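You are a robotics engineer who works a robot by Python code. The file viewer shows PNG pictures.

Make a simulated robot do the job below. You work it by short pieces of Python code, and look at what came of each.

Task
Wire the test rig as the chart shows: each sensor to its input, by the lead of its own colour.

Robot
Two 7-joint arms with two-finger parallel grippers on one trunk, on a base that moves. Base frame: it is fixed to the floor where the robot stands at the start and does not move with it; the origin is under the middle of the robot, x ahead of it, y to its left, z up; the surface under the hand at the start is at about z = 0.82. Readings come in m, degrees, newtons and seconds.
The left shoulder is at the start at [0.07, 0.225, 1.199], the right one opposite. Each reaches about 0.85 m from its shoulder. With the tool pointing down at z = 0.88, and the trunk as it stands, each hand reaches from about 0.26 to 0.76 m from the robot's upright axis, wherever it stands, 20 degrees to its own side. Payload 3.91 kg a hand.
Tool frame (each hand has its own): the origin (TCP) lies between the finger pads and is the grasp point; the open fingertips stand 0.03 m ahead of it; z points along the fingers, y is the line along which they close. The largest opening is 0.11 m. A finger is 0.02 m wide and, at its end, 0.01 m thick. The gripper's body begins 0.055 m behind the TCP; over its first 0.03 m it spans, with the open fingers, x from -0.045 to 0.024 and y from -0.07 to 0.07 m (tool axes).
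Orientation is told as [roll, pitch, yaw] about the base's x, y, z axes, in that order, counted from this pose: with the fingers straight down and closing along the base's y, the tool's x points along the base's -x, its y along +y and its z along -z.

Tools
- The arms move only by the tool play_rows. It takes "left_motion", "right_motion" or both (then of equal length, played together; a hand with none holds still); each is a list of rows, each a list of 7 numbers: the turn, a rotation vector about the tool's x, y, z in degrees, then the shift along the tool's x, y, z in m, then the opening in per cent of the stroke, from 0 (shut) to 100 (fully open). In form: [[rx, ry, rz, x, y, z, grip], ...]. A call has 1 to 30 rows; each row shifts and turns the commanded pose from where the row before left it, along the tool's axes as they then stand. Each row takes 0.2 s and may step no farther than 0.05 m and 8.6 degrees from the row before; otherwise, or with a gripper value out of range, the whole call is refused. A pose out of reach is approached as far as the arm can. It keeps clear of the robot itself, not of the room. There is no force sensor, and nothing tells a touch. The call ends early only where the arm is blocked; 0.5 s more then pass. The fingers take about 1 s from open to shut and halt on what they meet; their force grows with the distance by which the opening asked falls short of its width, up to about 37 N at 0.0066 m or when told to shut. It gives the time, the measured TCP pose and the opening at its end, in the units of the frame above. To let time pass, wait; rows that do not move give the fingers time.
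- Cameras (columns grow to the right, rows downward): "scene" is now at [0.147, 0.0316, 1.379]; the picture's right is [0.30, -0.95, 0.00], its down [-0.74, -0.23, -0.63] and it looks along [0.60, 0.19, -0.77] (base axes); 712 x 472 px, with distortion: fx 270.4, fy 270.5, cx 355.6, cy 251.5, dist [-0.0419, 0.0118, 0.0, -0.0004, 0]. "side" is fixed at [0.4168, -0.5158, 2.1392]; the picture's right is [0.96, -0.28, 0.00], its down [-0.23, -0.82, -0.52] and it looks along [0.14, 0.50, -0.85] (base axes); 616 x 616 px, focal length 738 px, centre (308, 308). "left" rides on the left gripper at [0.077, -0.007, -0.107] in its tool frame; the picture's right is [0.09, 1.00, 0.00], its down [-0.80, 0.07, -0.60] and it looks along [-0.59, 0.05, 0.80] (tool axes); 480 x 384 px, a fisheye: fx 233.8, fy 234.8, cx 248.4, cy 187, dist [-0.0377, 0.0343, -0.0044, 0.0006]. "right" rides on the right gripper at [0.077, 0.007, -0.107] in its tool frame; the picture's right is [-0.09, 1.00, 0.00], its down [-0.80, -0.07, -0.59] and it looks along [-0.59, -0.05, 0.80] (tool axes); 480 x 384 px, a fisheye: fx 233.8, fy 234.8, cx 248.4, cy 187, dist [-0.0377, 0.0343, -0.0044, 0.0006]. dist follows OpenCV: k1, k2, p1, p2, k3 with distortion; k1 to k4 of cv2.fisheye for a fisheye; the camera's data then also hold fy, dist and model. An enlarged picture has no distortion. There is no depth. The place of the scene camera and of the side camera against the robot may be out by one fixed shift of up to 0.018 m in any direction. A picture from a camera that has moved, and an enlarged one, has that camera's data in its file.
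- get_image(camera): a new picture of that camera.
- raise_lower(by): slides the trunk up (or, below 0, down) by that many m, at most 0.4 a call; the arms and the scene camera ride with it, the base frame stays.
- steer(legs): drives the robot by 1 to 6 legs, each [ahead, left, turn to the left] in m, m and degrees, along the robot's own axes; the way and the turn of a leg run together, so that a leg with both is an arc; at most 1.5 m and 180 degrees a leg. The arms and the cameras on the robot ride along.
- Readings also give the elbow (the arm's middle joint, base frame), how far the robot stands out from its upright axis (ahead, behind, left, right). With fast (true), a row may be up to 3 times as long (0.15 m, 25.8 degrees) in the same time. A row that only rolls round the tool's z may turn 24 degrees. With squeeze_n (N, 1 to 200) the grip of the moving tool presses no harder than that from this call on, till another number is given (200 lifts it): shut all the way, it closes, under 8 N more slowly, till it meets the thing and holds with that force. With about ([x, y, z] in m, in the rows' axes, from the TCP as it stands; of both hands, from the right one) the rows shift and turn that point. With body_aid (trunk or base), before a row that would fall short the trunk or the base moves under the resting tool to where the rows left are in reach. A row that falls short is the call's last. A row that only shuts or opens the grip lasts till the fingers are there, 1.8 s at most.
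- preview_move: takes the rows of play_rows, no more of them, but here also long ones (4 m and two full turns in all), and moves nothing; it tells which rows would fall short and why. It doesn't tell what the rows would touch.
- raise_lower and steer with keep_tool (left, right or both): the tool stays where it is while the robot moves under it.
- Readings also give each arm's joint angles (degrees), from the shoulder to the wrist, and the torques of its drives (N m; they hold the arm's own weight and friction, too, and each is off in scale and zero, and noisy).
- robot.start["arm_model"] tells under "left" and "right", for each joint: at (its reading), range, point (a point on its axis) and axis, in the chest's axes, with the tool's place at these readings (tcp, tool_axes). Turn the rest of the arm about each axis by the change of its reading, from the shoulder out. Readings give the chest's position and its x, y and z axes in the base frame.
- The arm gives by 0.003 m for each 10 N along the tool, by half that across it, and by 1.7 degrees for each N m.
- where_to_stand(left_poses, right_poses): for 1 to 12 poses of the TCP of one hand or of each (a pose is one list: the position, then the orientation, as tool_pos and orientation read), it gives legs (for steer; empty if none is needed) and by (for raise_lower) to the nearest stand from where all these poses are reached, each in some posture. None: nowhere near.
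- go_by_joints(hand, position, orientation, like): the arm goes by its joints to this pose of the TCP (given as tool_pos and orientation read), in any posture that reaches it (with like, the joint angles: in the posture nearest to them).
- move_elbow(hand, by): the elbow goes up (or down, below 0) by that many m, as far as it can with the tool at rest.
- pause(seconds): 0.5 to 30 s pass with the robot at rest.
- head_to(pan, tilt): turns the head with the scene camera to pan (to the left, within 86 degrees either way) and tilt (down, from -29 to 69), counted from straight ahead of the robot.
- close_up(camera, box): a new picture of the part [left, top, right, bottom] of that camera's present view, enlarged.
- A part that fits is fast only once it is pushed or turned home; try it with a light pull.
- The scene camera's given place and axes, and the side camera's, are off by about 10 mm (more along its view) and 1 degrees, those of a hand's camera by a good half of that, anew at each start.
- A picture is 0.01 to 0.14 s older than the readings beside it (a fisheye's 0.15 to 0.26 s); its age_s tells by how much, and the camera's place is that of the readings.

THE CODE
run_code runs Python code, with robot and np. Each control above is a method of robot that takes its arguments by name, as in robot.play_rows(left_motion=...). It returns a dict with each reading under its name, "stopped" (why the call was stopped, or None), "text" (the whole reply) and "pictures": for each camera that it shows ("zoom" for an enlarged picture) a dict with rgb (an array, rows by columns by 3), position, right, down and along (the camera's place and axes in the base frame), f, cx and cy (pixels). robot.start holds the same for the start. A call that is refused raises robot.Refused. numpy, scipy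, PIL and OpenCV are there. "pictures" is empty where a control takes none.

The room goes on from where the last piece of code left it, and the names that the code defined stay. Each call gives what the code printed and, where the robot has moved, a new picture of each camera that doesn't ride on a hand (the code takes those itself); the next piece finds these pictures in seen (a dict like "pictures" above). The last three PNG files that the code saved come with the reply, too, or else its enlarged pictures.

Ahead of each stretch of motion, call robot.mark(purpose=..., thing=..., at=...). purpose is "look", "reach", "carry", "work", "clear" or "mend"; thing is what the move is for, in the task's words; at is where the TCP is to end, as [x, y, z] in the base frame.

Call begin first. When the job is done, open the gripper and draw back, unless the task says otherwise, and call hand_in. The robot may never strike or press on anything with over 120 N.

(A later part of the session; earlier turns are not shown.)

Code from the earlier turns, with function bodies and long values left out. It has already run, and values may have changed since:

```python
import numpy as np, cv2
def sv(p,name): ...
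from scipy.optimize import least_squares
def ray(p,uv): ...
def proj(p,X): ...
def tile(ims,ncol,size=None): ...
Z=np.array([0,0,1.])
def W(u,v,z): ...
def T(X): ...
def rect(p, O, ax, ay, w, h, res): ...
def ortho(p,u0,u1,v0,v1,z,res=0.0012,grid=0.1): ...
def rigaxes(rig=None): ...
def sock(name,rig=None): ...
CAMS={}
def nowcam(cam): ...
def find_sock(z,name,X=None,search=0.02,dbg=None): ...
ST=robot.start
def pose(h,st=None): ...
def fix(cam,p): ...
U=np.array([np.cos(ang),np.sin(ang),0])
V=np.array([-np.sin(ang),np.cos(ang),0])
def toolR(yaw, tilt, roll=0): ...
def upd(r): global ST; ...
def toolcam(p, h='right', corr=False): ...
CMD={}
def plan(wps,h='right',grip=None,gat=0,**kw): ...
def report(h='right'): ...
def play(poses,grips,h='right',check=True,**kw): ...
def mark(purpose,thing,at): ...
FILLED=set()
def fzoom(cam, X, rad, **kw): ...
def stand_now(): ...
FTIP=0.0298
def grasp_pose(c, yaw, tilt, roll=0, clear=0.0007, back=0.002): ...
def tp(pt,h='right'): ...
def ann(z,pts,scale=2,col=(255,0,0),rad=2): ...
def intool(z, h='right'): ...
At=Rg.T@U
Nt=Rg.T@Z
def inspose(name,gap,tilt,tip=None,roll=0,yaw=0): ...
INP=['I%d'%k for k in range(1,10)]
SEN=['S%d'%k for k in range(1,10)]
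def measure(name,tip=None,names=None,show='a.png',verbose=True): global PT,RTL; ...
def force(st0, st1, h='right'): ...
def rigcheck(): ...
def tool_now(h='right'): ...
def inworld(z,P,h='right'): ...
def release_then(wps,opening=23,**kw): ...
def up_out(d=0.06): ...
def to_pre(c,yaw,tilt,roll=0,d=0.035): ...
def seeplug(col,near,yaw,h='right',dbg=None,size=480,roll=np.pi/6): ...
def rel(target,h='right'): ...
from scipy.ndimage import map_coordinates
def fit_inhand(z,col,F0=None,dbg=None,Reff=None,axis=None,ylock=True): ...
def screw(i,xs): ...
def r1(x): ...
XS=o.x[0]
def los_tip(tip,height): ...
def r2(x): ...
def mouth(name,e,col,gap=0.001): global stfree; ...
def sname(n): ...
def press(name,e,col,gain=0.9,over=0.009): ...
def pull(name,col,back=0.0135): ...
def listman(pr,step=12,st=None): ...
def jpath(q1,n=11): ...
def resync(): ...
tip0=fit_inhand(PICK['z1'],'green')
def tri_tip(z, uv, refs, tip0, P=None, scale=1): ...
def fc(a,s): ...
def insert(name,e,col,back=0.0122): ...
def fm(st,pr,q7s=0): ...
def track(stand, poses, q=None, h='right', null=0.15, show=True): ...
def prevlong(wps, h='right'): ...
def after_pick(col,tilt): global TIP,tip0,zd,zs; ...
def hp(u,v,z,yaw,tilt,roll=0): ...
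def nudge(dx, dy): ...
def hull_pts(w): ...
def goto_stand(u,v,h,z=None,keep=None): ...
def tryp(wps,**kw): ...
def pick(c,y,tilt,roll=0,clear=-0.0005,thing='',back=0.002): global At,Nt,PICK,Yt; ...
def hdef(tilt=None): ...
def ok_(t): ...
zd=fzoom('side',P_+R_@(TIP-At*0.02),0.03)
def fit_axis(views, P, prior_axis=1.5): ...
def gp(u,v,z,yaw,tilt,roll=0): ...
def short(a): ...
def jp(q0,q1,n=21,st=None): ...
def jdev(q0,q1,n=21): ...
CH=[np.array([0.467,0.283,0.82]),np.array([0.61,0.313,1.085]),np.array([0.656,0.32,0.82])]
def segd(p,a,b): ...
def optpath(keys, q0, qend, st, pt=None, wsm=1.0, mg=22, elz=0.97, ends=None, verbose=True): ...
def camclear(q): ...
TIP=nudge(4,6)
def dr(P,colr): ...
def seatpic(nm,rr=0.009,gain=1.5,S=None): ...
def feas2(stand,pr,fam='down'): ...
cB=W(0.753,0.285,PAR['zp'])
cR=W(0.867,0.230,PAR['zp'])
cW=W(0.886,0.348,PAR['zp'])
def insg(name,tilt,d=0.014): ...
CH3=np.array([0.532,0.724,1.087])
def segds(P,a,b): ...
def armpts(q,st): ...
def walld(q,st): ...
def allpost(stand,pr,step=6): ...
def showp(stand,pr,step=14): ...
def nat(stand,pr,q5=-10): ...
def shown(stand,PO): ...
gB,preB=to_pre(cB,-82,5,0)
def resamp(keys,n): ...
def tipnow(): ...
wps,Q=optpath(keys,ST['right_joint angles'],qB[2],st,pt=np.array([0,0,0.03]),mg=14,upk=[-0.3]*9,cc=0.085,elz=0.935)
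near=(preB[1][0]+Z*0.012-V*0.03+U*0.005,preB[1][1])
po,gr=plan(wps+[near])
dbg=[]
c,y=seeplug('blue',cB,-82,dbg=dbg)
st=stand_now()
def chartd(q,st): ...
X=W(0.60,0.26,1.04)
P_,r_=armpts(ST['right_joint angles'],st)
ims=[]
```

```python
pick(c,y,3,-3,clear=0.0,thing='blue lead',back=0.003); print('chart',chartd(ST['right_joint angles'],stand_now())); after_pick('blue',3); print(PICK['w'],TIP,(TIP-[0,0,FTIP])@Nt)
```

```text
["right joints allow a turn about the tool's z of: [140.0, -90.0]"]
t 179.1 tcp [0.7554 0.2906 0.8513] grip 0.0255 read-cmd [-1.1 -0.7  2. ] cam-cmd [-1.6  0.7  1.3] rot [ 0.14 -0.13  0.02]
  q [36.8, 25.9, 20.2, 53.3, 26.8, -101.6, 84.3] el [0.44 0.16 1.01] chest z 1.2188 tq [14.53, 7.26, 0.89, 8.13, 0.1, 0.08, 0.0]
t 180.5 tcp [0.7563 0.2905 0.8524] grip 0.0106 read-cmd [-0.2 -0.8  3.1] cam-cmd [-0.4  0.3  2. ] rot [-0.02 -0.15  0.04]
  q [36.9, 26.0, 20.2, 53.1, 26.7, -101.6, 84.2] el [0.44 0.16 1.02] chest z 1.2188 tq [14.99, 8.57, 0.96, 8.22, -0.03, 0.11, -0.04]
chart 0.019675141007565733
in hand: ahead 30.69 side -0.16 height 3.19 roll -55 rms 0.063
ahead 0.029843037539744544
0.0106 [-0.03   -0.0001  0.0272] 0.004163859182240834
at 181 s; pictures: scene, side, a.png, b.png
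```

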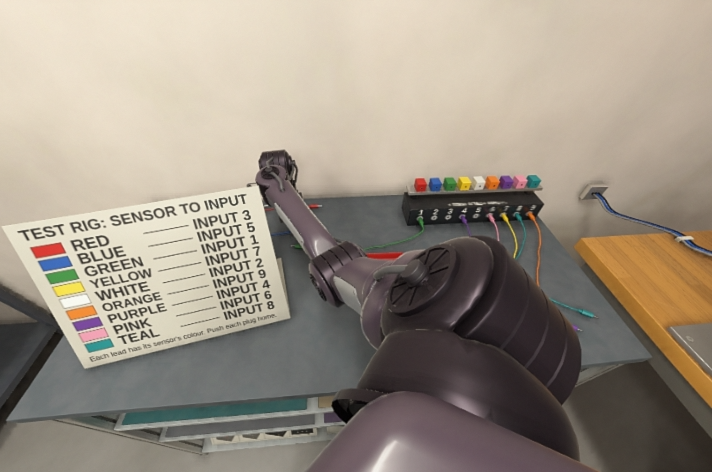

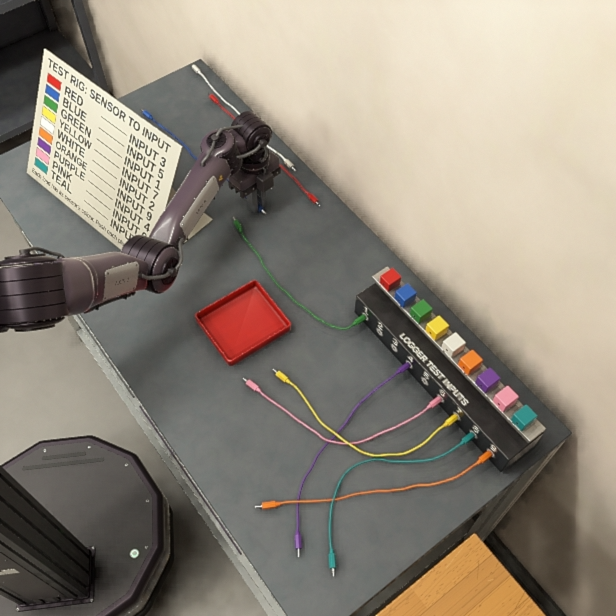

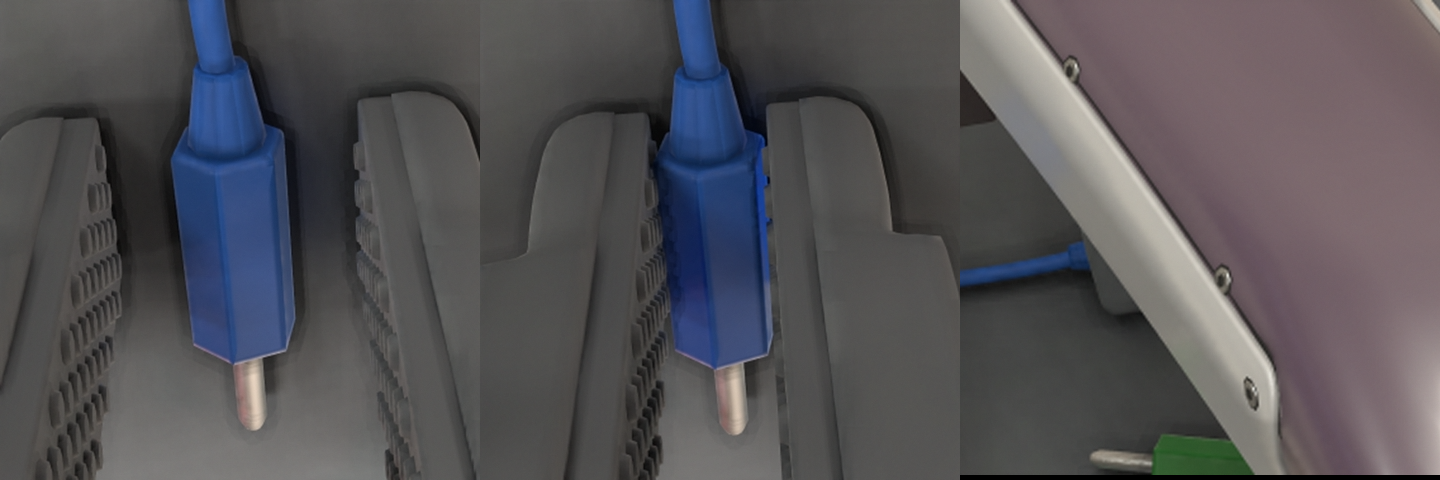

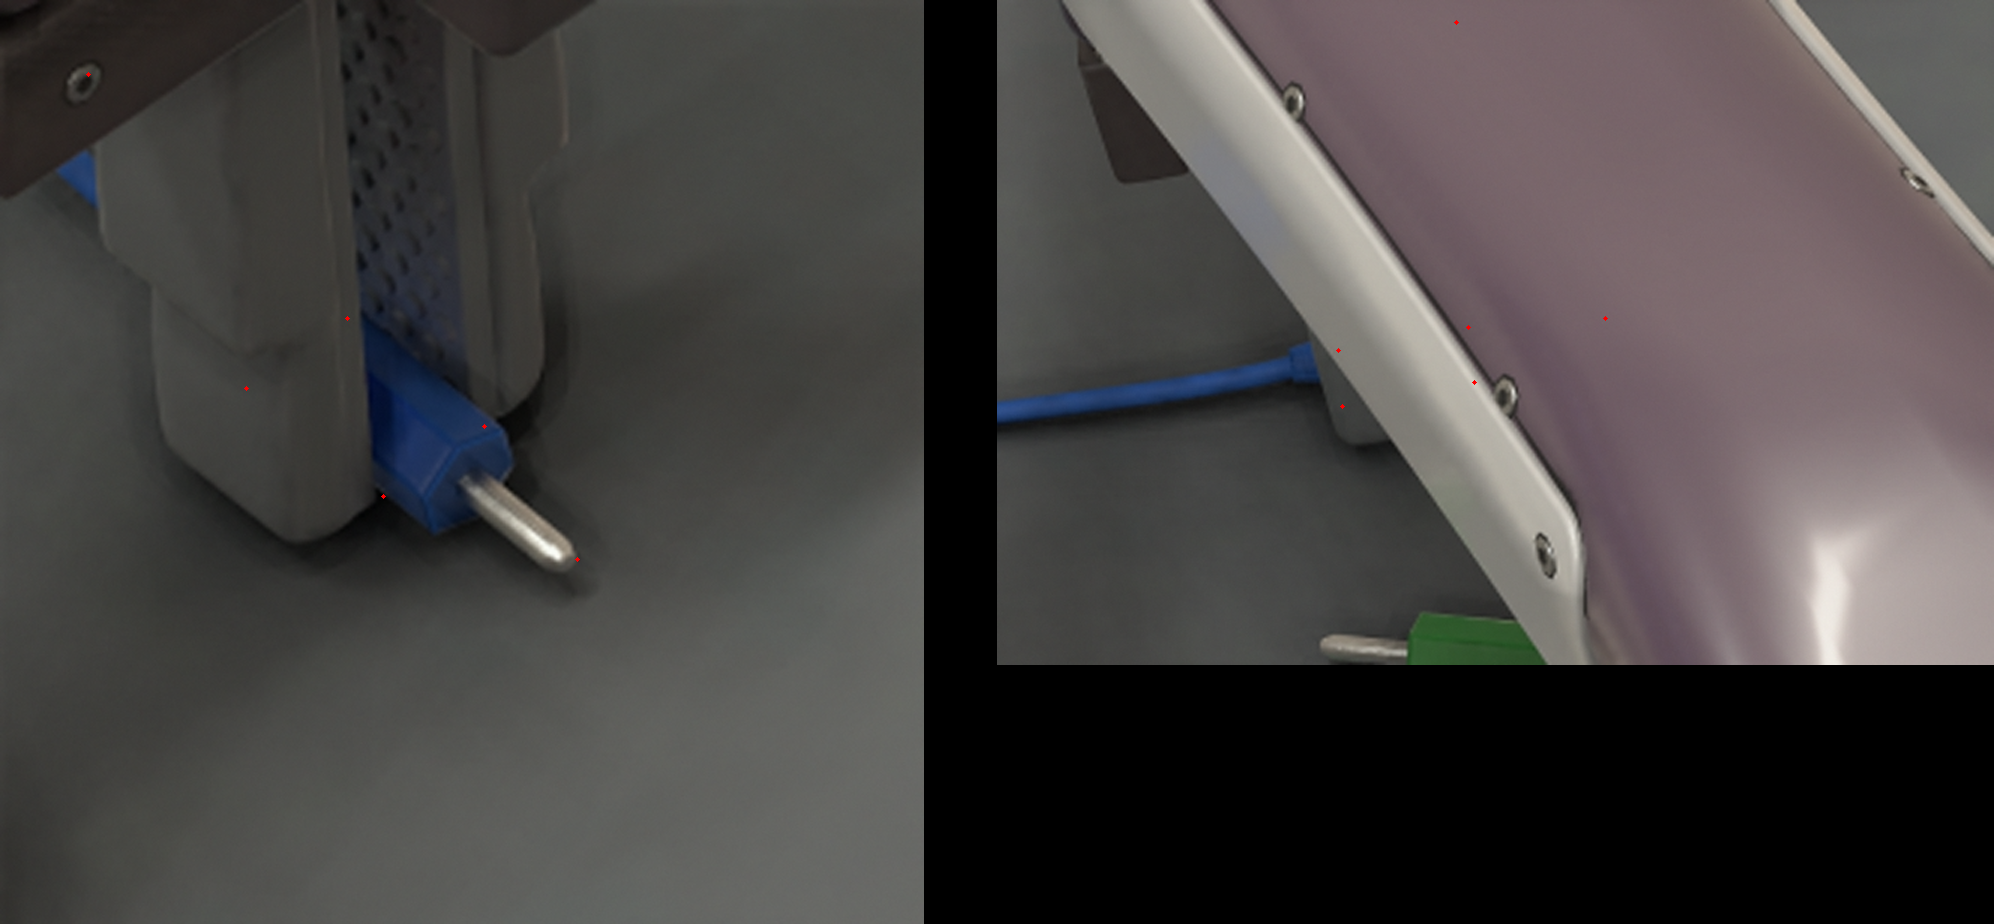

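```python
P_,R_=PICK['P']; i=int(np.argmin([np.linalg.norm((proj(zd,P_+R_@screw(i,XS))+.5)*1.5-[83,82]) for i in range(4)]))
tt=tri_tip(zd,(569,562),[(screw(i,XS),(83,82))],tip0,scale=1.5); print(tt,TIP)
t1=inspose('I5',0.009,3); qI=nat(st,t1); print(qI)
def plugnow(): p,R=CMD['right']; return T(p+R@(TIP-At*0.026))
keys=resamp([plugnow(),(0.757,0.22,0.862),(0.75,0.09,0.885),(0.705,-0.03,0.90),(0.69,-0.15,0.895),(0.69,-0.25,0.875),(0.70,-0.27,0.862)],10)
wps,Q=optpath(keys,ST['right_joint angles'],qI[2],st,mg=14,upk=[-0.05]*10,cc=0.083,elz=0.935)
p0,R0=CMD['right']; path=[(p0+Z*0.012-V*0.01,R0)]+wps+[(t1[0]-U*0.018+Z*0.008,t1[1]),t1]
print(short(prevlong(path+[(t1[0]+U*0.032,t1[1])])),len(plan(path)[0]))
```

```text
height 4.61 ahead 29.46 shift [-3.4  5.5] res [ 0.2 -0.1 -0.2  0.1]
[-0.0297 -0.0001  0.0267] [-0.03   -0.0001  0.0272]
(np.float64(17.3237595151416), np.float64(0.31905155972779625), array([ -6,  46, 103,  54, -12, -98, -27]), array([ 0.42, -0.06,  1.02]), np.float64(0.17797842069853703), np.float64(0.07581629977433667))
[0.76 0.24 0.85] [  25.   24.   30.   73.   23. -103.   69.] plug [ 0.37 -0.93 -0.04] fing [ 0.07  0.01 -1.  ] el [0.41 0.13 0.98]
[0.76 0.19 0.87] [  15.   22.   37.   87.   20. -101.   53.] plug [ 0.61 -0.79  0.07] fing [ 0.21  0.01 -0.98] el [0.39 0.09 0.96]
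[0.75 0.14 0.88] [  6.  20.  42.  97.  16. -97.  37.] plug [ 0.77 -0.58  0.25] fing [ 0.34 -0.04 -0.94] el [0.36 0.06 0.94]
[0.75 0.09 0.89] [ -2.  17.  48. 104.  12. -92.  21.] plug [ 0.86 -0.31  0.4 ] fing [ 0.44 -0.11 -0.89] el [0.33 0.03 0.94]
[0.73 0.04 0.89] [ -9.  14.  53. 111.   8. -89.   6.] plug [ 0.89 -0.    0.45] fing [ 0.49 -0.18 -0.85] el [0.3  0.01 0.93]
[ 0.71 -0.01  0.9 ] [-13.  12.  59. 114.   4. -88. -10.] plug [0.89 0.25 0.39] fing [ 0.49 -0.25 -0.84] el [ 0.27 -0.01  0.93]
[ 0.7  -0.07  0.9 ] [-13.  12.  66. 113.   0. -91. -24.] plug [0.88 0.4  0.24] fing [ 0.43 -0.3  -0.85] el [ 0.27 -0.01  0.93]
[ 0.69 -0.12  0.9 ] [-11.  15.  74. 108.  -3. -95. -35.] plug [0.88 0.46 0.1 ] fing [ 0.34 -0.33 -0.88] el [ 0.29 -0.01  0.94]
[ 0.69 -0.17  0.89] [ -8.  20.  82.  99.  -7. -98. -42.] plug [0.89 0.46 0.01] fing [ 0.23 -0.3  -0.92] el [ 0.32 -0.01  0.95]
[ 0.69 -0.22  0.88] [  -6.   29.   91.   85.  -10. -102.  -42.] plug [ 0.94  0.34 -0.01] fing [ 0.12 -0.21 -0.97] el [ 0.36 -0.02  0.97]
OK 27
at 181 s; pictures: scene, side
```

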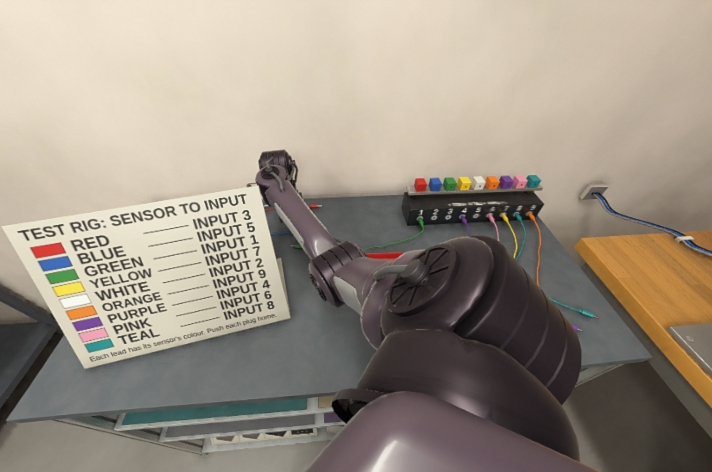

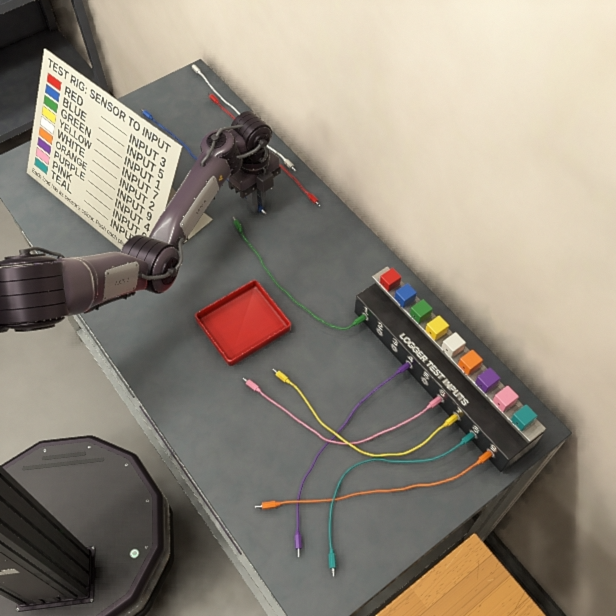

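```python
TIP=(tt+TIP)/2; t1=inspose('I5',0.009,3)
wps,Q=optpath(keys,ST['right_joint angles'],qI[2],st,mg=13,upk=[-0.05]*10,cc=0.074,elz=0.935)
path=[(p0+Z*0.012-V*0.01,R0)]+wps+[(t1[0]-U*0.018+Z*0.008,t1[1]),t1]
a=prevlong(path+[(t1[0]+U*0.032,t1[1])]); print(short(a)); assert ok_(a)
po,gr=plan(path,v=0.036); po+=[po[-1]]*2; gr+=[gr[-1]]*2; print(len(po))
mark('carry','blue lead to input 5',t1[0]); play(po,gr)
stfree=ST; e=measure('I5')
def tipcheck(gain=1.6,fn='b.png'):
    z=intool(fzoom('right',tp(TIP-At*0.002),0.007)); z['rgb']=np.clip(z['rgb'].astype(float)*gain,0,255).astype(np.uint8); rt=intool(CAMS['right'])['right']
    ring=[TIP-At*0.00175+0.00175*(np.cos(a)*rt+np.sin(a)*np.cross(z['along'],rt)) for a in np.linspace(0,2*np.pi,16)]
    sv(ann(z,[TIP]+ring,1.5),fn)
tipcheck()
```

```text
[0.76 0.24 0.85] [  26.   25.   29.   72.   24. -104.   71.] plug [ 0.33 -0.94 -0.04] fing [ 0.06  0.01 -1.  ] el [0.42 0.13 0.98]
[0.76 0.19 0.87] [  17.   23.   37.   85.   20. -103.   58.] plug [ 0.53 -0.85  0.03] fing [ 0.18  0.01 -0.98] el [0.39 0.1  0.96]
[0.75 0.14 0.88] [   9.   21.   43.   94.   16. -100.   44.] plug [ 0.69 -0.71  0.16] fing [ 0.27 -0.02 -0.96] el [0.37 0.07 0.95]
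[0.75 0.09 0.89] [  3.  19.  49. 100.  12. -97.  30.] plug [ 0.8  -0.52  0.29] fing [ 0.35 -0.08 -0.93] el [0.35 0.05 0.94]
[0.73 0.04 0.89] [ -3.  16.  55. 107.   8. -96.  17.] plug [ 0.88 -0.29  0.37] fing [ 0.39 -0.14 -0.91] el [0.32 0.02 0.93]
[ 0.71 -0.01  0.9 ] [ -8.  14.  61. 111.   4. -95.   3.] plug [ 0.93 -0.07  0.37] fing [ 0.4  -0.21 -0.89] el [0.3  0.01 0.93]
[ 0.7  -0.07  0.9 ] [-10.  13.  68. 111.   1. -95. -10.] plug [0.94 0.11 0.31] fing [ 0.38 -0.27 -0.88] el [ 0.29 -0.    0.93]
[ 0.69 -0.12  0.9 ] [ -9.  16.  75. 106.  -3. -97. -21.] plug [0.96 0.21 0.2 ] fing [ 0.31 -0.3  -0.9 ] el [ 0.3  -0.    0.94]
[ 0.69 -0.17  0.89] [  -7.   21.   83.   98.   -7. -100.  -29.] plug [0.97 0.23 0.09] fing [ 0.2  -0.28 -0.94] el [ 0.33 -0.01  0.95]
[ 0.69 -0.22  0.88] [  -5.   30.   92.   83.  -10. -103.  -32.] plug [0.99 0.17 0.01] fing [ 0.1  -0.19 -0.98] el [ 0.37 -0.03  0.97]
(row 14: the arm would meet the robot's body; shor@[ 0.69 -0.07  0.92]
Traceback (most recent call last):
  File "code120", line 5, in <module>
    a=prevlong(path+[(t1[0]+U*0.032,t1[1])]); print(short(a)); assert ok_(a)
                                                                      ~~~^^^
AssertionError
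at 181 s; pictures: scene, side
```

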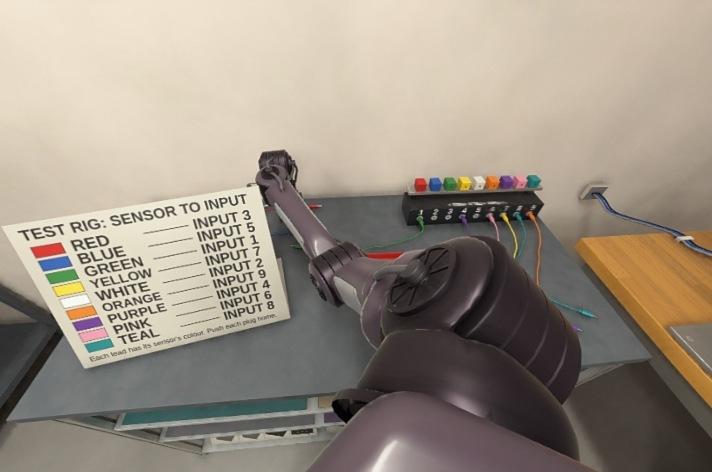

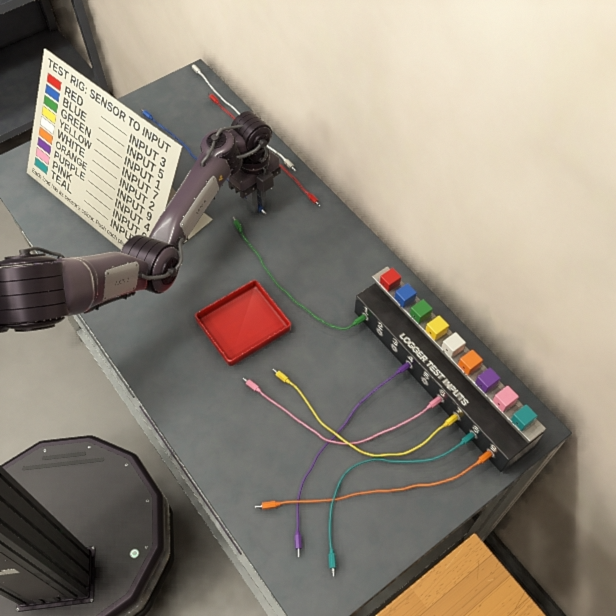

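```python
wps,Q=optpath(keys,ST['right_joint angles'],qI[2],st,mg=14,upk=[-0.05]*10,cc=0.083,elz=0.935,verbose=False)
path=[(p0+Z*0.012-V*0.01,R0)]+wps+[(t1[0]-U*0.018+Z*0.008,t1[1]),t1]
a=prevlong(path+[(t1[0]+U*0.032,t1[1])]); print(short(a)); assert ok_(a)
po,gr=plan(path,v=0.038); po+=[po[-1]]*2; gr+=[gr[-1]]*2; print(len(po)); po,gr=po[:30],gr[:30]
mark('carry','blue lead to input 5',t1[0]); play(po,gr)
stfree=ST; e=measure('I5')
def tipcheck(gain=1.6,fn='b.png'):
    z=intool(fzoom('right',tp(TIP-At*0.002),0.007)); z['rgb']=np.clip(z['rgb'].astype(float)*gain,0,255).astype(np.uint8); rt=intool(CAMS['right'])['right']
    ring=[TIP-At*0.00175+0.00175*(np.cos(a)*rt+np.sin(a)*np.cross(z['along'],rt)) for a in np.linspace(0,2*np.pi,16)]
    sv(ann(z,[TIP]+ring,1.5),fn)
tipcheck()
```

```text
OK
29
STOPPED stopped in row 25 (right hand): the arm was blocked (arm near the robot's body); the commanded pose is now the measured one
["right joints allow a turn about the tool's z of: [0.0, -190.0]", "stopped in row 25 (right hand): the arm was blocked (arm near the robot's body); the commanded pose is now the measured one"]
t 185.8 tcp [ 0.6894 -0.238   0.8963] grip 0.0106 read-cmd [-26.8  32.4  20.5] cam-cmd [-26.9  32.8  21.1] rot [-8.56 -0.74 12.46]
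  q [-3.1, 35.0, 99.1, 74.3, -26.0, -102.2, -25.3] el [ 0.39 -0.03  0.99] chest z 1.2193 tq [-1.25, 16.26, 0.23, 8.4, 0.06, 0.23, -0.04]
seen ['S9'] res mrad [0.01] dp [0.3 0.2 0. ] dr [-0.    0.    0.01]
I5 tip-socket (in,left,up) mm [-35.55  35.88  20.96] axis yaw 12.38 pitch -0.29 seen-cmd [-26.58  32.82  20.81]
at 186 s; pictures: scene, side, a.png, b.png
```

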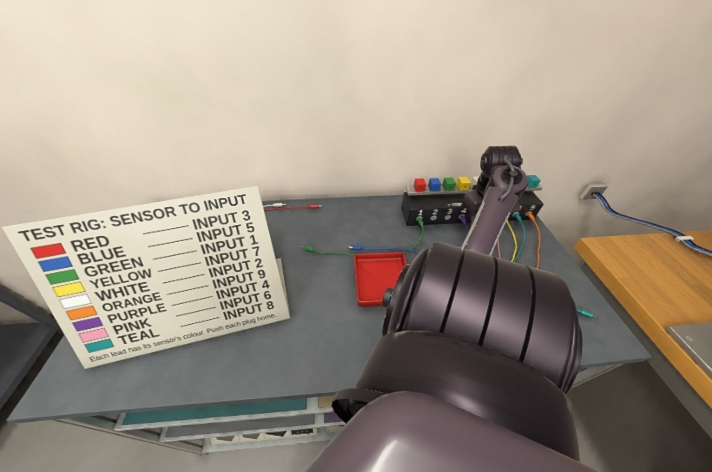

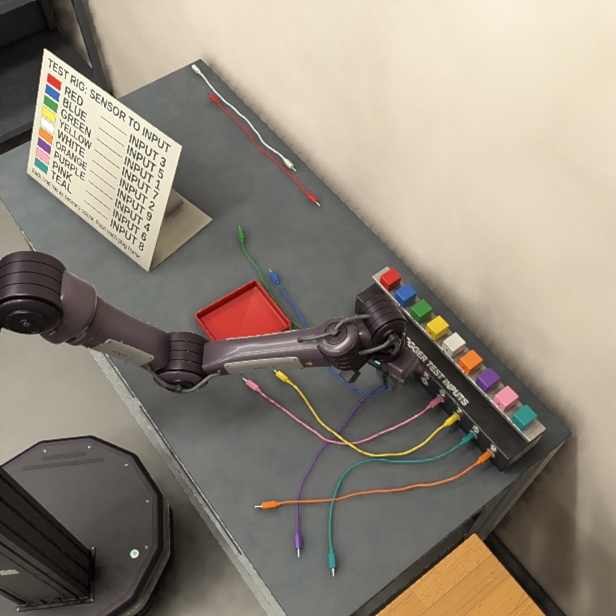

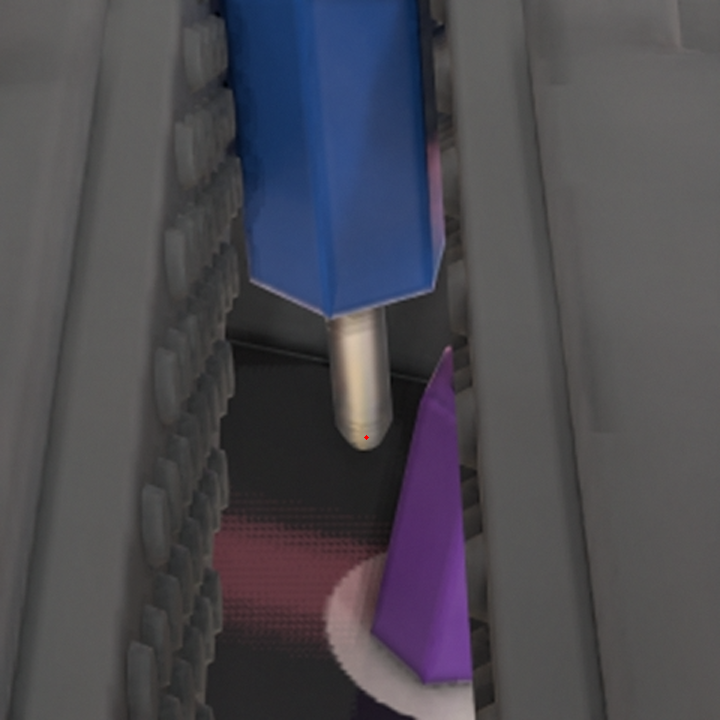

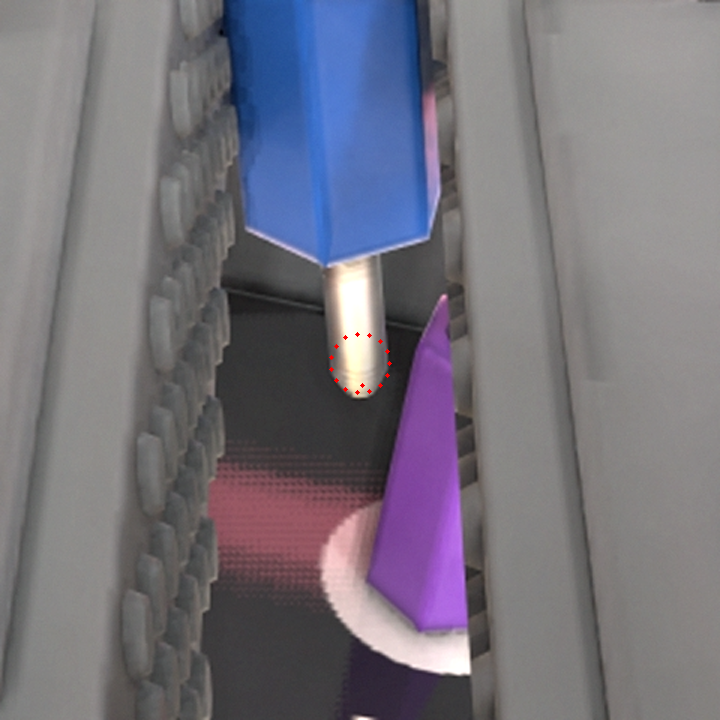

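```python
resync(); CMD['right']=pose('right') if False else CMD['right']
st=stand_now(); print('now camclear',camclear(np.radians(ST['right_joint angles'])))
for dz in (0,0.04):
    s=(st[0],st[1],st[2],st[3]+dz)
    for roll in (0,-8,-15,-22):
        o=[]
        for gap in (0.009,-0.02):
            a=nat(s,inspose('I5',gap,3,roll=roll),-26); o.append('None' if a is None else 'm%.0f cam %.3f %s'%(a[0],a[5],a[2]))
        print(dz,roll,o, '' if dz else tryp([inspose('I5',0.02,3,roll=roll),inspose('I5',0.009,3,roll=roll)])[1][:80])
print(T(CMD['right'][1][:,2]),T(toolR(0,3,-10)[:,2]))
ps=nowcam('side'); sv(ortho(fix('side',ps),0.45,0.95,-0.35,0.45,0.8263,res=0.0005),'a.png')
```

```text
now camclear 0.06999963543833804
0 0 ['m18 cam 0.072 [ -7  47 106  52 -26 -97 -15]', 'm24 cam 0.079 [-10  54 105  39 -28 -91 -11]'] every row is in reach
0 -8 ['m20 cam 0.074 [ -9  42  99  59 -26 -95 -11]', 'm25 cam 0.080 [-10  49  97  48 -27 -90  -7]'] every row is in reach
0 -15 ['m22 cam 0.076 [-12  39  92  64 -25 -93  -7]', 'm26 cam 0.082 [-12  46  90  53 -26 -89  -3]'] every row is in reach
0 -22 ['m24 cam 0.079 [-16  38  87  67 -27 -91   1]', 'm27 cam 0.083 [-16  44  84  58 -25 -88   1]'] every row is in reach
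0.04 0 ['m25 cam 0.081 [ -9  46 105  46 -25 -90 -15]', 'm19 cam 0.088 [-12  55 103  31 -27 -84 -11]'] 
0.04 -8 ['m26 cam 0.082 [-10  41  97  54 -24 -89 -11]', 'm30 cam 0.088 [-11  49  94  42 -26 -84  -7]'] 
0.04 -15 ['m28 cam 0.084 [-13  39  90  58 -26 -87  -3]', 'm32 cam 0.089 [-13  45  87  48 -24 -83  -3]'] 
0.04 -22 ['m30 cam 0.087 [-17  37  83  62 -24 -85   1]', 'm34 cam 0.092 [-17  44  80  52 -26 -81   5]'] 
[ 0.0787 -0.1352 -0.9877] [ 0.0523 -0.1734 -0.9835]
at 186 s; pictures: scene, side, a.png
```

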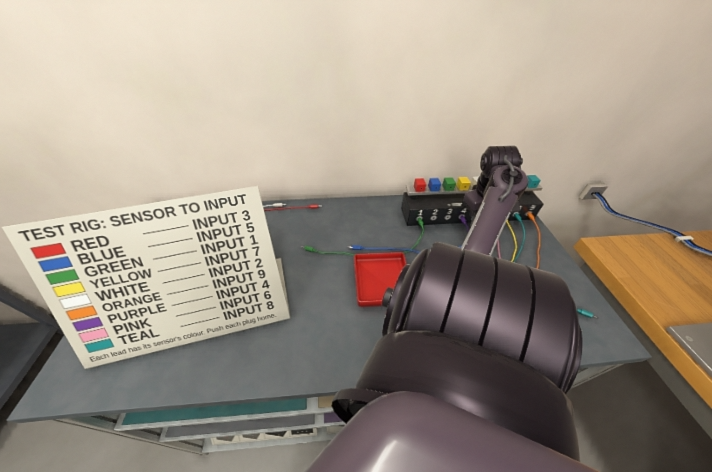

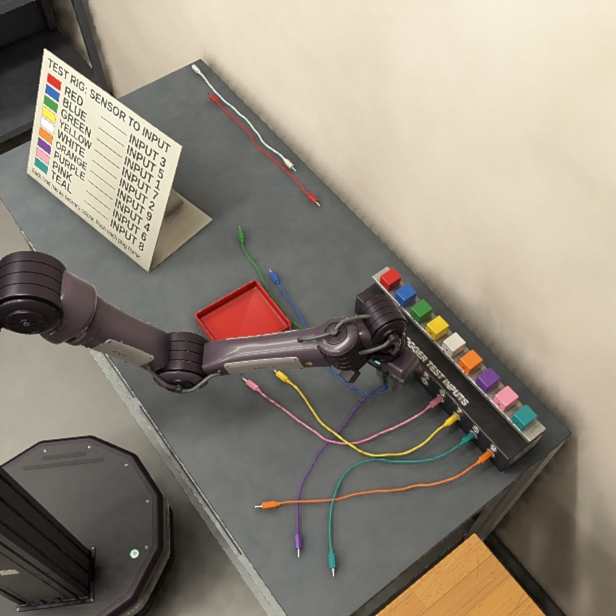

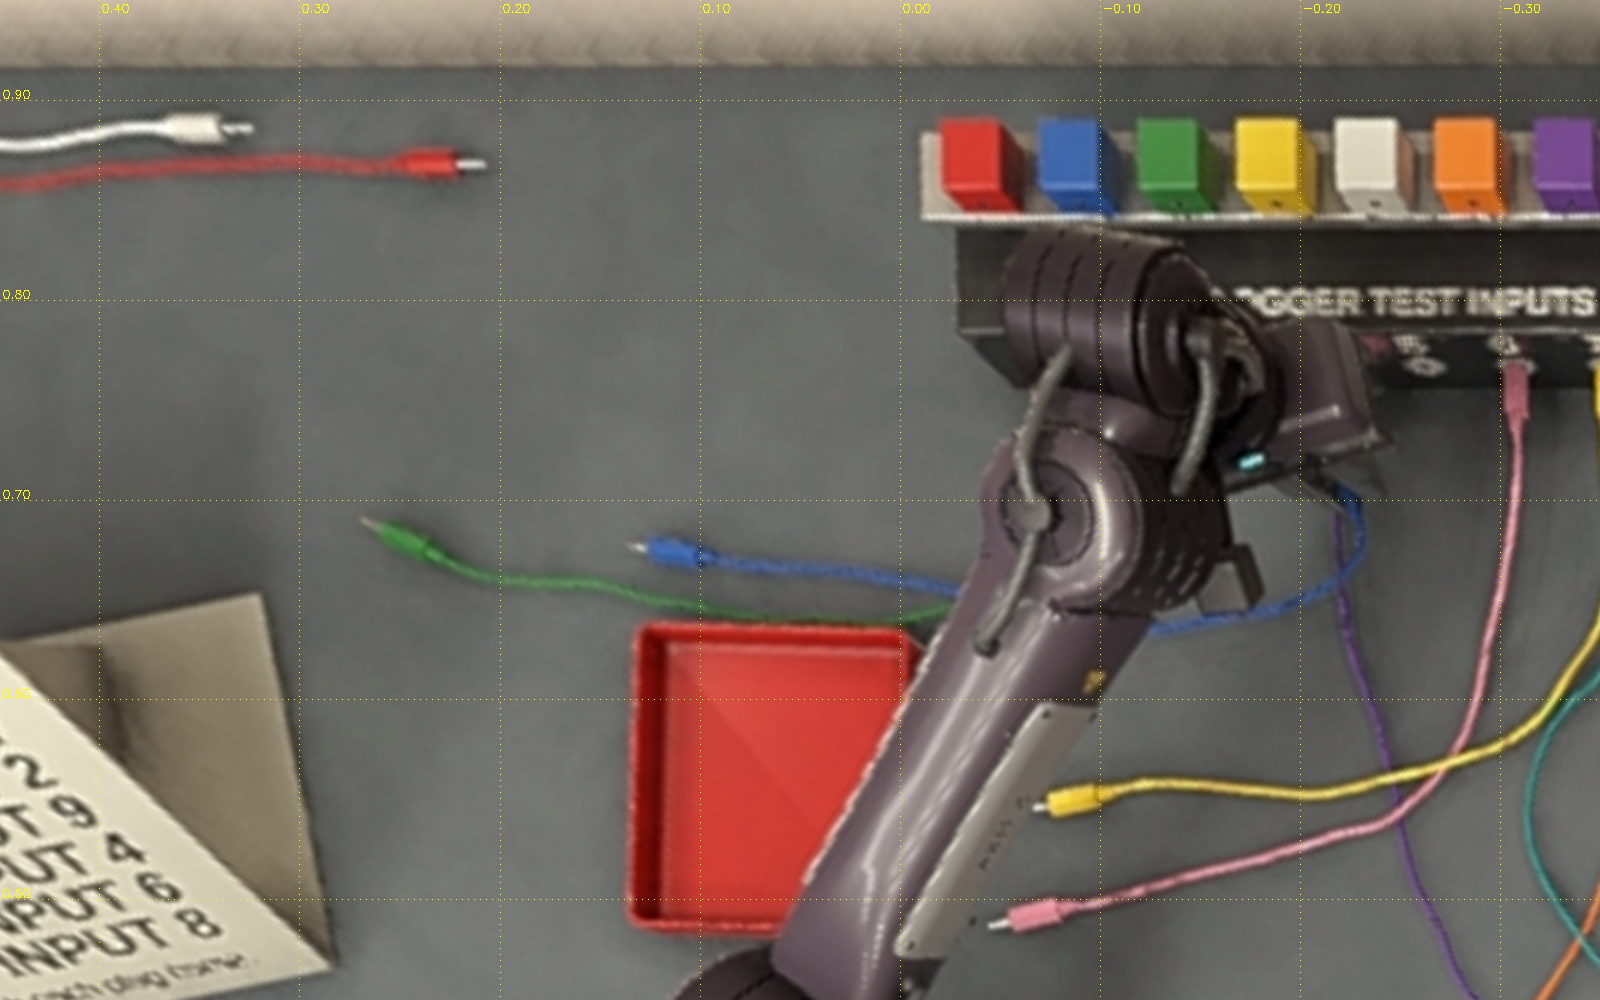

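```python
def insg(name,tilt,d=0.014,roll=0):
    R=toolR(0,tilt,roll); n,l=rigaxes(); return sock(name)+n*(d-0.028)-R[:,2]*0.03,R
PO={'I5_3':insg('I5',3,-0.015),'I5_3in':insg('I5',3,0.02),'red15':grasp_pose(cR,-90,15,12),'red10':grasp_pose(cR,-90,10,15),'I3_15':insg('I3',15,-0.015),'I3_10':insg('I3',10,-0.015),'white-20':grasp_pose(cW,-90,-20,18),'white-20r25':grasp_pose(cW,-90,-20,25),'I2_20':insg('I2',20,-0.015)}
for dz in (0.03,0.05,0.07): shown((st[0],st[1],st[2],st[3]+dz),PO)
```

```text
[ 0.003  0.132 60.     1.249]
   I5_3         m 21 chart 0.328 wall 0.182 cam 0.081 [ -6  44 102  52 -12 -94 -27] [ 0.41 -0.06  1.05]
   I5_3in       m 26 chart 0.341 wall 0.147 cam 0.088 [ -7  53 100  38  -9 -88 -27] [ 0.44 -0.07  1.08]
   red15        None
   red10        m 19 chart 0.083 wall 0.028 cam 0.113 [ 43  38  12  31  -8 -75 125] [0.48 0.13 1.09]
   I3_15        m 22 chart 0.250 wall 0.217 cam 0.082 [  7  25  97  81 -11 -93 -27] [0.37 0.03 0.99]
   I3_10        m 19 chart 0.262 wall 0.204 cam 0.076 [  5  28  95  77 -12 -96 -23] [0.38 0.01 1.  ]
   white-20     m -2 chart 0.070 wall 0.015 cam 0.113 [ 57  37  31  10 -11 -52 109] [0.5  0.16 1.14]
   white-20r25  m 23 chart 0.062 wall 0.028 cam 0.113 [ 43  28  37  35 -11 -55 109] [0.46 0.16 1.07]
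   I2_20        m 25 chart 0.225 wall 0.231 cam 0.085 [ 10  17  94  90  -9 -90 -27] [0.35 0.06 0.97]
[ 0.003  0.132 60.     1.269]
   I5_3         m 24 chart 0.335 wall 0.182 cam 0.084 [ -6  44 102  49 -12 -91 -27] [ 0.41 -0.06  1.07]
   I5_3in       m 22 chart 0.348 wall 0.147 cam 0.091 [ -7  53 100  34  -9 -85 -27] [ 0.44 -0.07  1.11]
   red15        None
   red10        m 13 chart 0.079 wall 0.028 cam 0.113 [ 45  38   9  25  -8 -70 125] [0.49 0.14 1.12]
   I3_15        m 25 chart 0.258 wall 0.217 cam 0.085 [  6  24  97  79 -11 -90 -27] [0.37 0.03 1.01]
   I3_10        m 22 chart 0.270 wall 0.204 cam 0.080 [  4  28  95  75 -12 -93 -23] [0.38 0.01 1.01]
   white-20     None
   white-20r25  m 17 chart 0.063 wall 0.028 cam 0.113 [ 44  30  36  29 -11 -51 109] [0.47 0.16 1.1 ]
   I2_20        m 28 chart 0.234 wall 0.231 cam 0.089 [ 10  16  94  88  -9 -87 -27] [0.35 0.06 0.99]
[ 0.003  0.132 60.     1.289]
   I5_3         m 27 chart 0.342 wall 0.182 cam 0.088 [ -7  44 102  46 -11 -88 -27] [ 0.41 -0.06  1.09]
   I5_3in       m 16 chart 0.357 wall 0.147 cam 0.096 [ -8  55 100  28  -9 -81 -27] [ 0.44 -0.07  1.13]
   red15        None
   red10        m  0 chart 0.073 wall 0.028 cam 0.113 [ 52  38   4  12  -7 -63 125] [0.49 0.15 1.16]
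   I3_15        m 28 chart 0.266 wall 0.217 cam 0.089 [  6  24  97  76 -11 -87 -27] [0.37 0.03 1.02]
   I3_10        m 25 chart 0.278 wall 0.204 cam 0.084 [  3  27  95  72 -12 -90 -23] [0.37 0.01 1.03]
   white-20     None
   white-20r25  m  7 chart 0.065 wall 0.028 cam 0.113 [ 47  32  33  19 -11 -45 109] [0.48 0.16 1.13]
   I2_20        m 31 chart 0.243 wall 0.231 cam 0.092 [  9  16  95  86  -9 -84 -27] [0.34 0.06 1.01]
at 186 s; pictures: none, as the robot has not moved
```

```python
t1=inspose('I5',0.009,3,roll=-5)
mark('carry','blue lead to input 5',t1[0])
r=upd(robot.raise_lower(by=0.04,keep_tool='right')); resync(); report(); print(camclear(np.radians(ST['right_joint angles'])))
po,gr=plan([(t1[0]-U*0.014+Z*0.008,t1[1]),t1],v=0.025,ein=1,eout=2); po+=[po[-1]]*2; gr+=[gr[-1]]*2; play(po,gr)
print(camclear(np.radians(ST['right_joint angles'])))
stfree=ST; TIP=nudge(-1,4); e=measure('I5'); tipcheck()
```

```text
t 187.1 tcp [ 0.6898 -0.2375  0.8965] grip 0.0106 read-cmd [ 0.2 -0.2  0.4] cam-cmd [-0.2  0.2 -0.4] rot [-0.04 -0.04 -0.05]
  q [-5.0, 33.1, 98.1, 70.6, -26.6, -96.3, -23.3] el [ 0.38 -0.03  1.02] chest z 1.2597 tq [-1.39, 16.36, 0.48, 8.8, 0.17, 0.08, -0.11]
0.07610967032117476
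["right joints allow a turn about the tool's z of: [300.0, -220.0]"]
t 188.4 tcp [ 0.7144 -0.27    0.8779] grip 0.0106 read-cmd [-1.8 -1.9  2.2] cam-cmd [-0.7  0.8  1.4] rot [-0.14 -0.17  0.02]
  q [-8.2, 42.4, 98.9, 52.7, -18.3, -89.9, -18.5] el [ 0.4  -0.06  1.05] chest z 1.2597 tq [-1.32, 17.06, 0.87, 9.24, -0.03, 0.02, -0.09]
0.08235852496254079
Traceback (most recent call last):
  File "code124", line 7, in <module>
    stfree=ST; TIP=nudge(-1,4); e=measure('I5'); tipcheck()
                                  ~~~~~~~^^^^^^
  File "code32", line 6, in measure
    obs=rig_in_tool(names or INP+SEN); PT,RTL=solve_tool(obs,verbose=verbose); n,l=rigaxes()
                                              ~~~~~~~~~~^^^^^^^^^^^^^^^^^^^^^
  File "code31", line 30, in solve_tool
    o=least_squares(res,np.zeros(6),x_scale=1e-3,loss='soft_l1'); cov=np.linalg.inv(o.jac.T@o.jac)
  File "code31", line 28, in res
    R=Rot.from_rotvec(x[3:]).as_matrix()@R0; c=(X-p0-x[:3])@R-o_; c/=np.linalg.norm(c,axis=1)[:,None]
                                                ~^~~
ValueError: operands could not be broadcast together with shapes (0,) (3,)
at 188 s; pictures: scene, side, 1062_zoom.png
```

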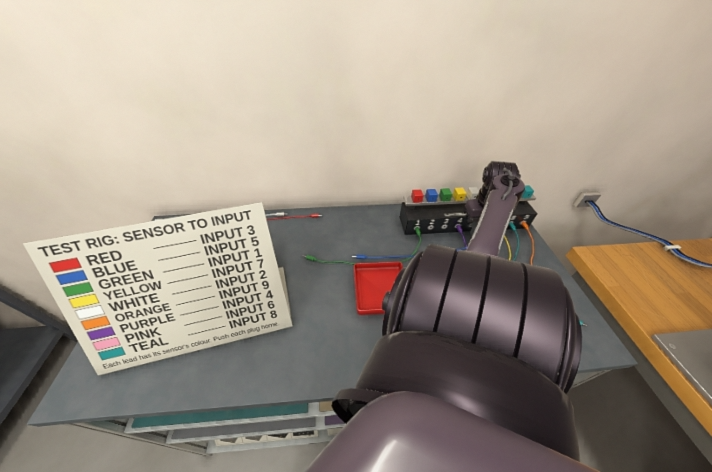

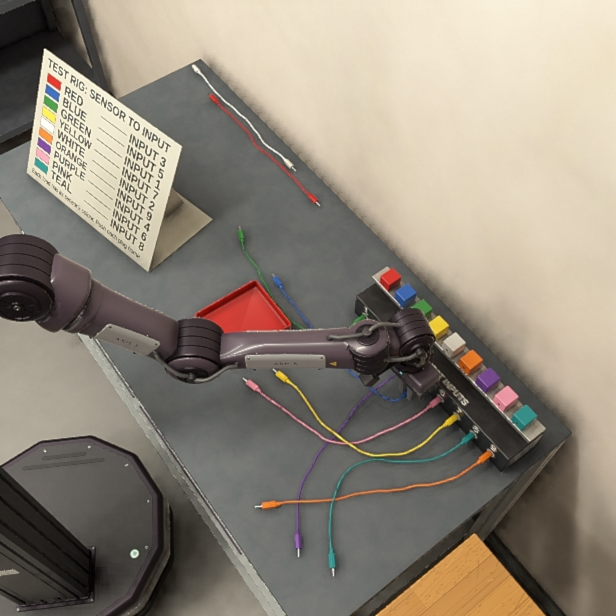

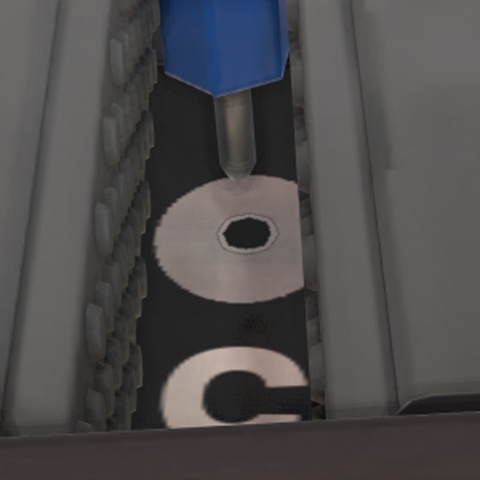

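```python
p=fix('right',nowcam('right')); sv(ann(p,[sock(k) for k in INP+SEN],3),'a.png')
```

```text
at 188 s; pictures: a.png
```

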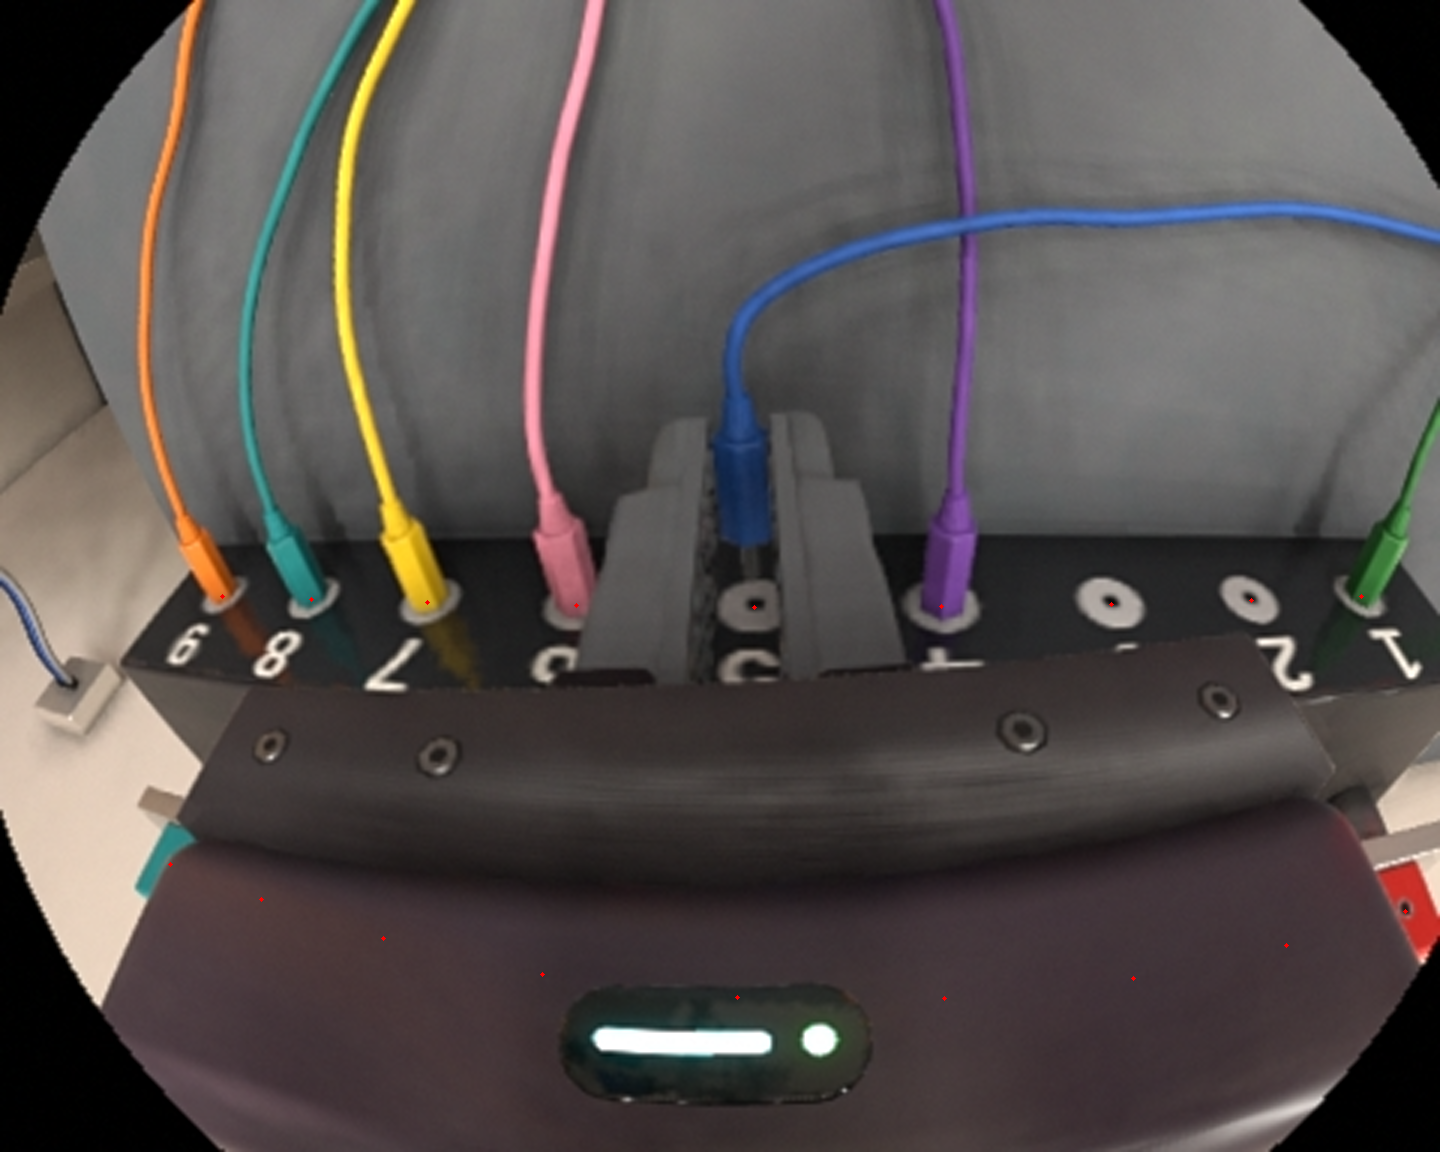

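```python
def hidden(cam,X,h='right'):
    if cam!=h: return False
    pf=fix(cam,CAMS[cam]); p,R=toolcam(pf,h); o=R.T@(pf['position']-p); e=R.T@(np.array(X)-p); P=o+np.linspace(0,1,400)[:,None]*(e-o); w=ST[h+'_grip_width']/2
    a=(np.abs(P[:,0])<0.0235)&(np.abs(P[:,1])<0.059)&(P[:,2]<-0.056)
    b=(np.abs(P[:,0])<0.011)&(np.abs(P[:,1])>w)&(np.abs(P[:,1])<w+0.015)&(P[:,2]<0.031)
    return bool((a|b).any())
RING=dict(r=0.0092,off=0.0)
def find_ring(z,name,free_r=False,dbg=None):
    n,l=rigaxes(); X=sock(name)+n*RING['off']; res=0.0001; im,f=rect(z,X,-l,-Z,0.032,0.032,res); c=(im.shape[0]-1)/2
    I=cv2.GaussianBlur(im.astype(np.float32),(0,0),1.5); g=I.min(2); mx=I.max(2); E=[]; k=np.arange(55,130,0.5)
    for a in np.radians(np.arange(0,360,4)):
        xy=np.array([c+k*np.sin(a),c+k*np.cos(a)]); v=map_coordinates(g,xy,order=1); m=map_coordinates(mx,xy,order=1)
        d=v[:-16]-v[16:]; j=d.argmax()
        if 4<j<len(d)-5 and v[j]>2.0*v[j+16] and v[j]>80 and m[j]<1.35*v[j] and m[j+16]<0.62*v[j]:
            mid=(v[j]+v[j+16])/2; s=v[j:j+17]; i=np.nonzero(s<mid)[0][0]; rr=k[j+i-1]+0.5*(s[i-1]-mid)/(s[i-1]-s[i]); E.append([c+rr*np.cos(a),c+rr*np.sin(a)])
    if len(E)<18: return None
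    E=np.array(E); r0=RING['r']/res; best=None
    gx,gy=np.meshgrid(np.arange(-35,36,2.),np.arange(-35,36,2.)); C=np.c_[gx.ravel(),gy.ravel()]+c
    sc=np.exp(-((np.linalg.norm(E[None]-C[:,None],axis=2)-r0)/2.5)**2).sum(1); x0=C[sc.argmax()]
    o=least_squares(lambda x:np.linalg.norm(E-x[:2],axis=1)-(x[2] if free_r else r0),np.r_[x0,r0] if free_r else x0,loss='cauchy',f_scale=1.2)
    inl=np.abs(o.fun)<2.5; N=(E[inl]-o.x[:2]); N/=np.linalg.norm(N,axis=1)[:,None]
    if inl.sum()<18: return None
    w=np.linalg.eigvalsh(N.T@N)[0]
    if dbg is not None:
        d=im.copy()
        for e_,i_ in zip(E,inl): cv2.circle(d,(int(e_[0]),int(e_[1])),1,(0,255,0) if i_ else (255,0,0),-1)
        cv2.putText(d,'%s %d %.1f'%(name,inl.sum(),w),(2,14),0,0.5,(0,255,255),1); dbg.append(d)
    return f(*o.x[:2]),w,(o.x[2]*res if free_r else None)
dbg=[]; n,l=rigaxes()
for nm in INP:
    z=fzoom('right',sock(nm),0.018)
    if z is None: continue
    a=find_ring(z,nm,free_r=nm not in FILLED,dbg=dbg)
    if a is None: print(nm,None); continue
    d=a[0]-sock(nm); s='%s ring left %.2f up %.2f w %.1f r %s'%(nm,d@l*1e3,d[2]*1e3,a[1],a[2])
    if nm not in FILLED:
        uv,sc=find_sock(z,nm,search=0.007); dd=ray(z,uv); H=z['position']+dd*((sock(nm)-z['position'])@n/(dd@n)); d=H-sock(nm); s+=' | hole left %.2f up %.2f sc %.2f ray %s'%(d@l*1e3,d[2]*1e3,sc,np.round([dd@l/(dd@n),dd[2]/(dd@n)],2))
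    print(s)
sv(tile(dbg,5),'a.png')
```

```text
I1 ring left -0.43 up -0.23 w 22.9 r None
I2 ring left -0.07 up -0.03 w 45.0 r 0.009039392123502368 | hole left 0.33 up -0.48 sc 0.95 ray [ 1.03 -1.06]
I3 ring left 0.26 up -0.10 w 45.0 r 0.008985336138873137 | hole left 0.47 up -0.52 sc 0.94 ray [ 0.64 -1.06]
I4 ring left 0.49 up -0.28 w 22.2 r None
I5 ring left 0.67 up -0.12 w 26.2 r 0.009037262790606322 | hole left 0.75 up -0.56 sc 0.71 ray [-0.14 -1.06]
I6 ring left 1.10 up -0.28 w 11.2 r None
I7 ring left 1.04 up -0.32 w 23.1 r None
I8 ring left 1.32 up -0.30 w 22.8 r None
I9 ring left 1.30 up -0.35 w 15.2 r None
at 188 s; pictures: a.png
```

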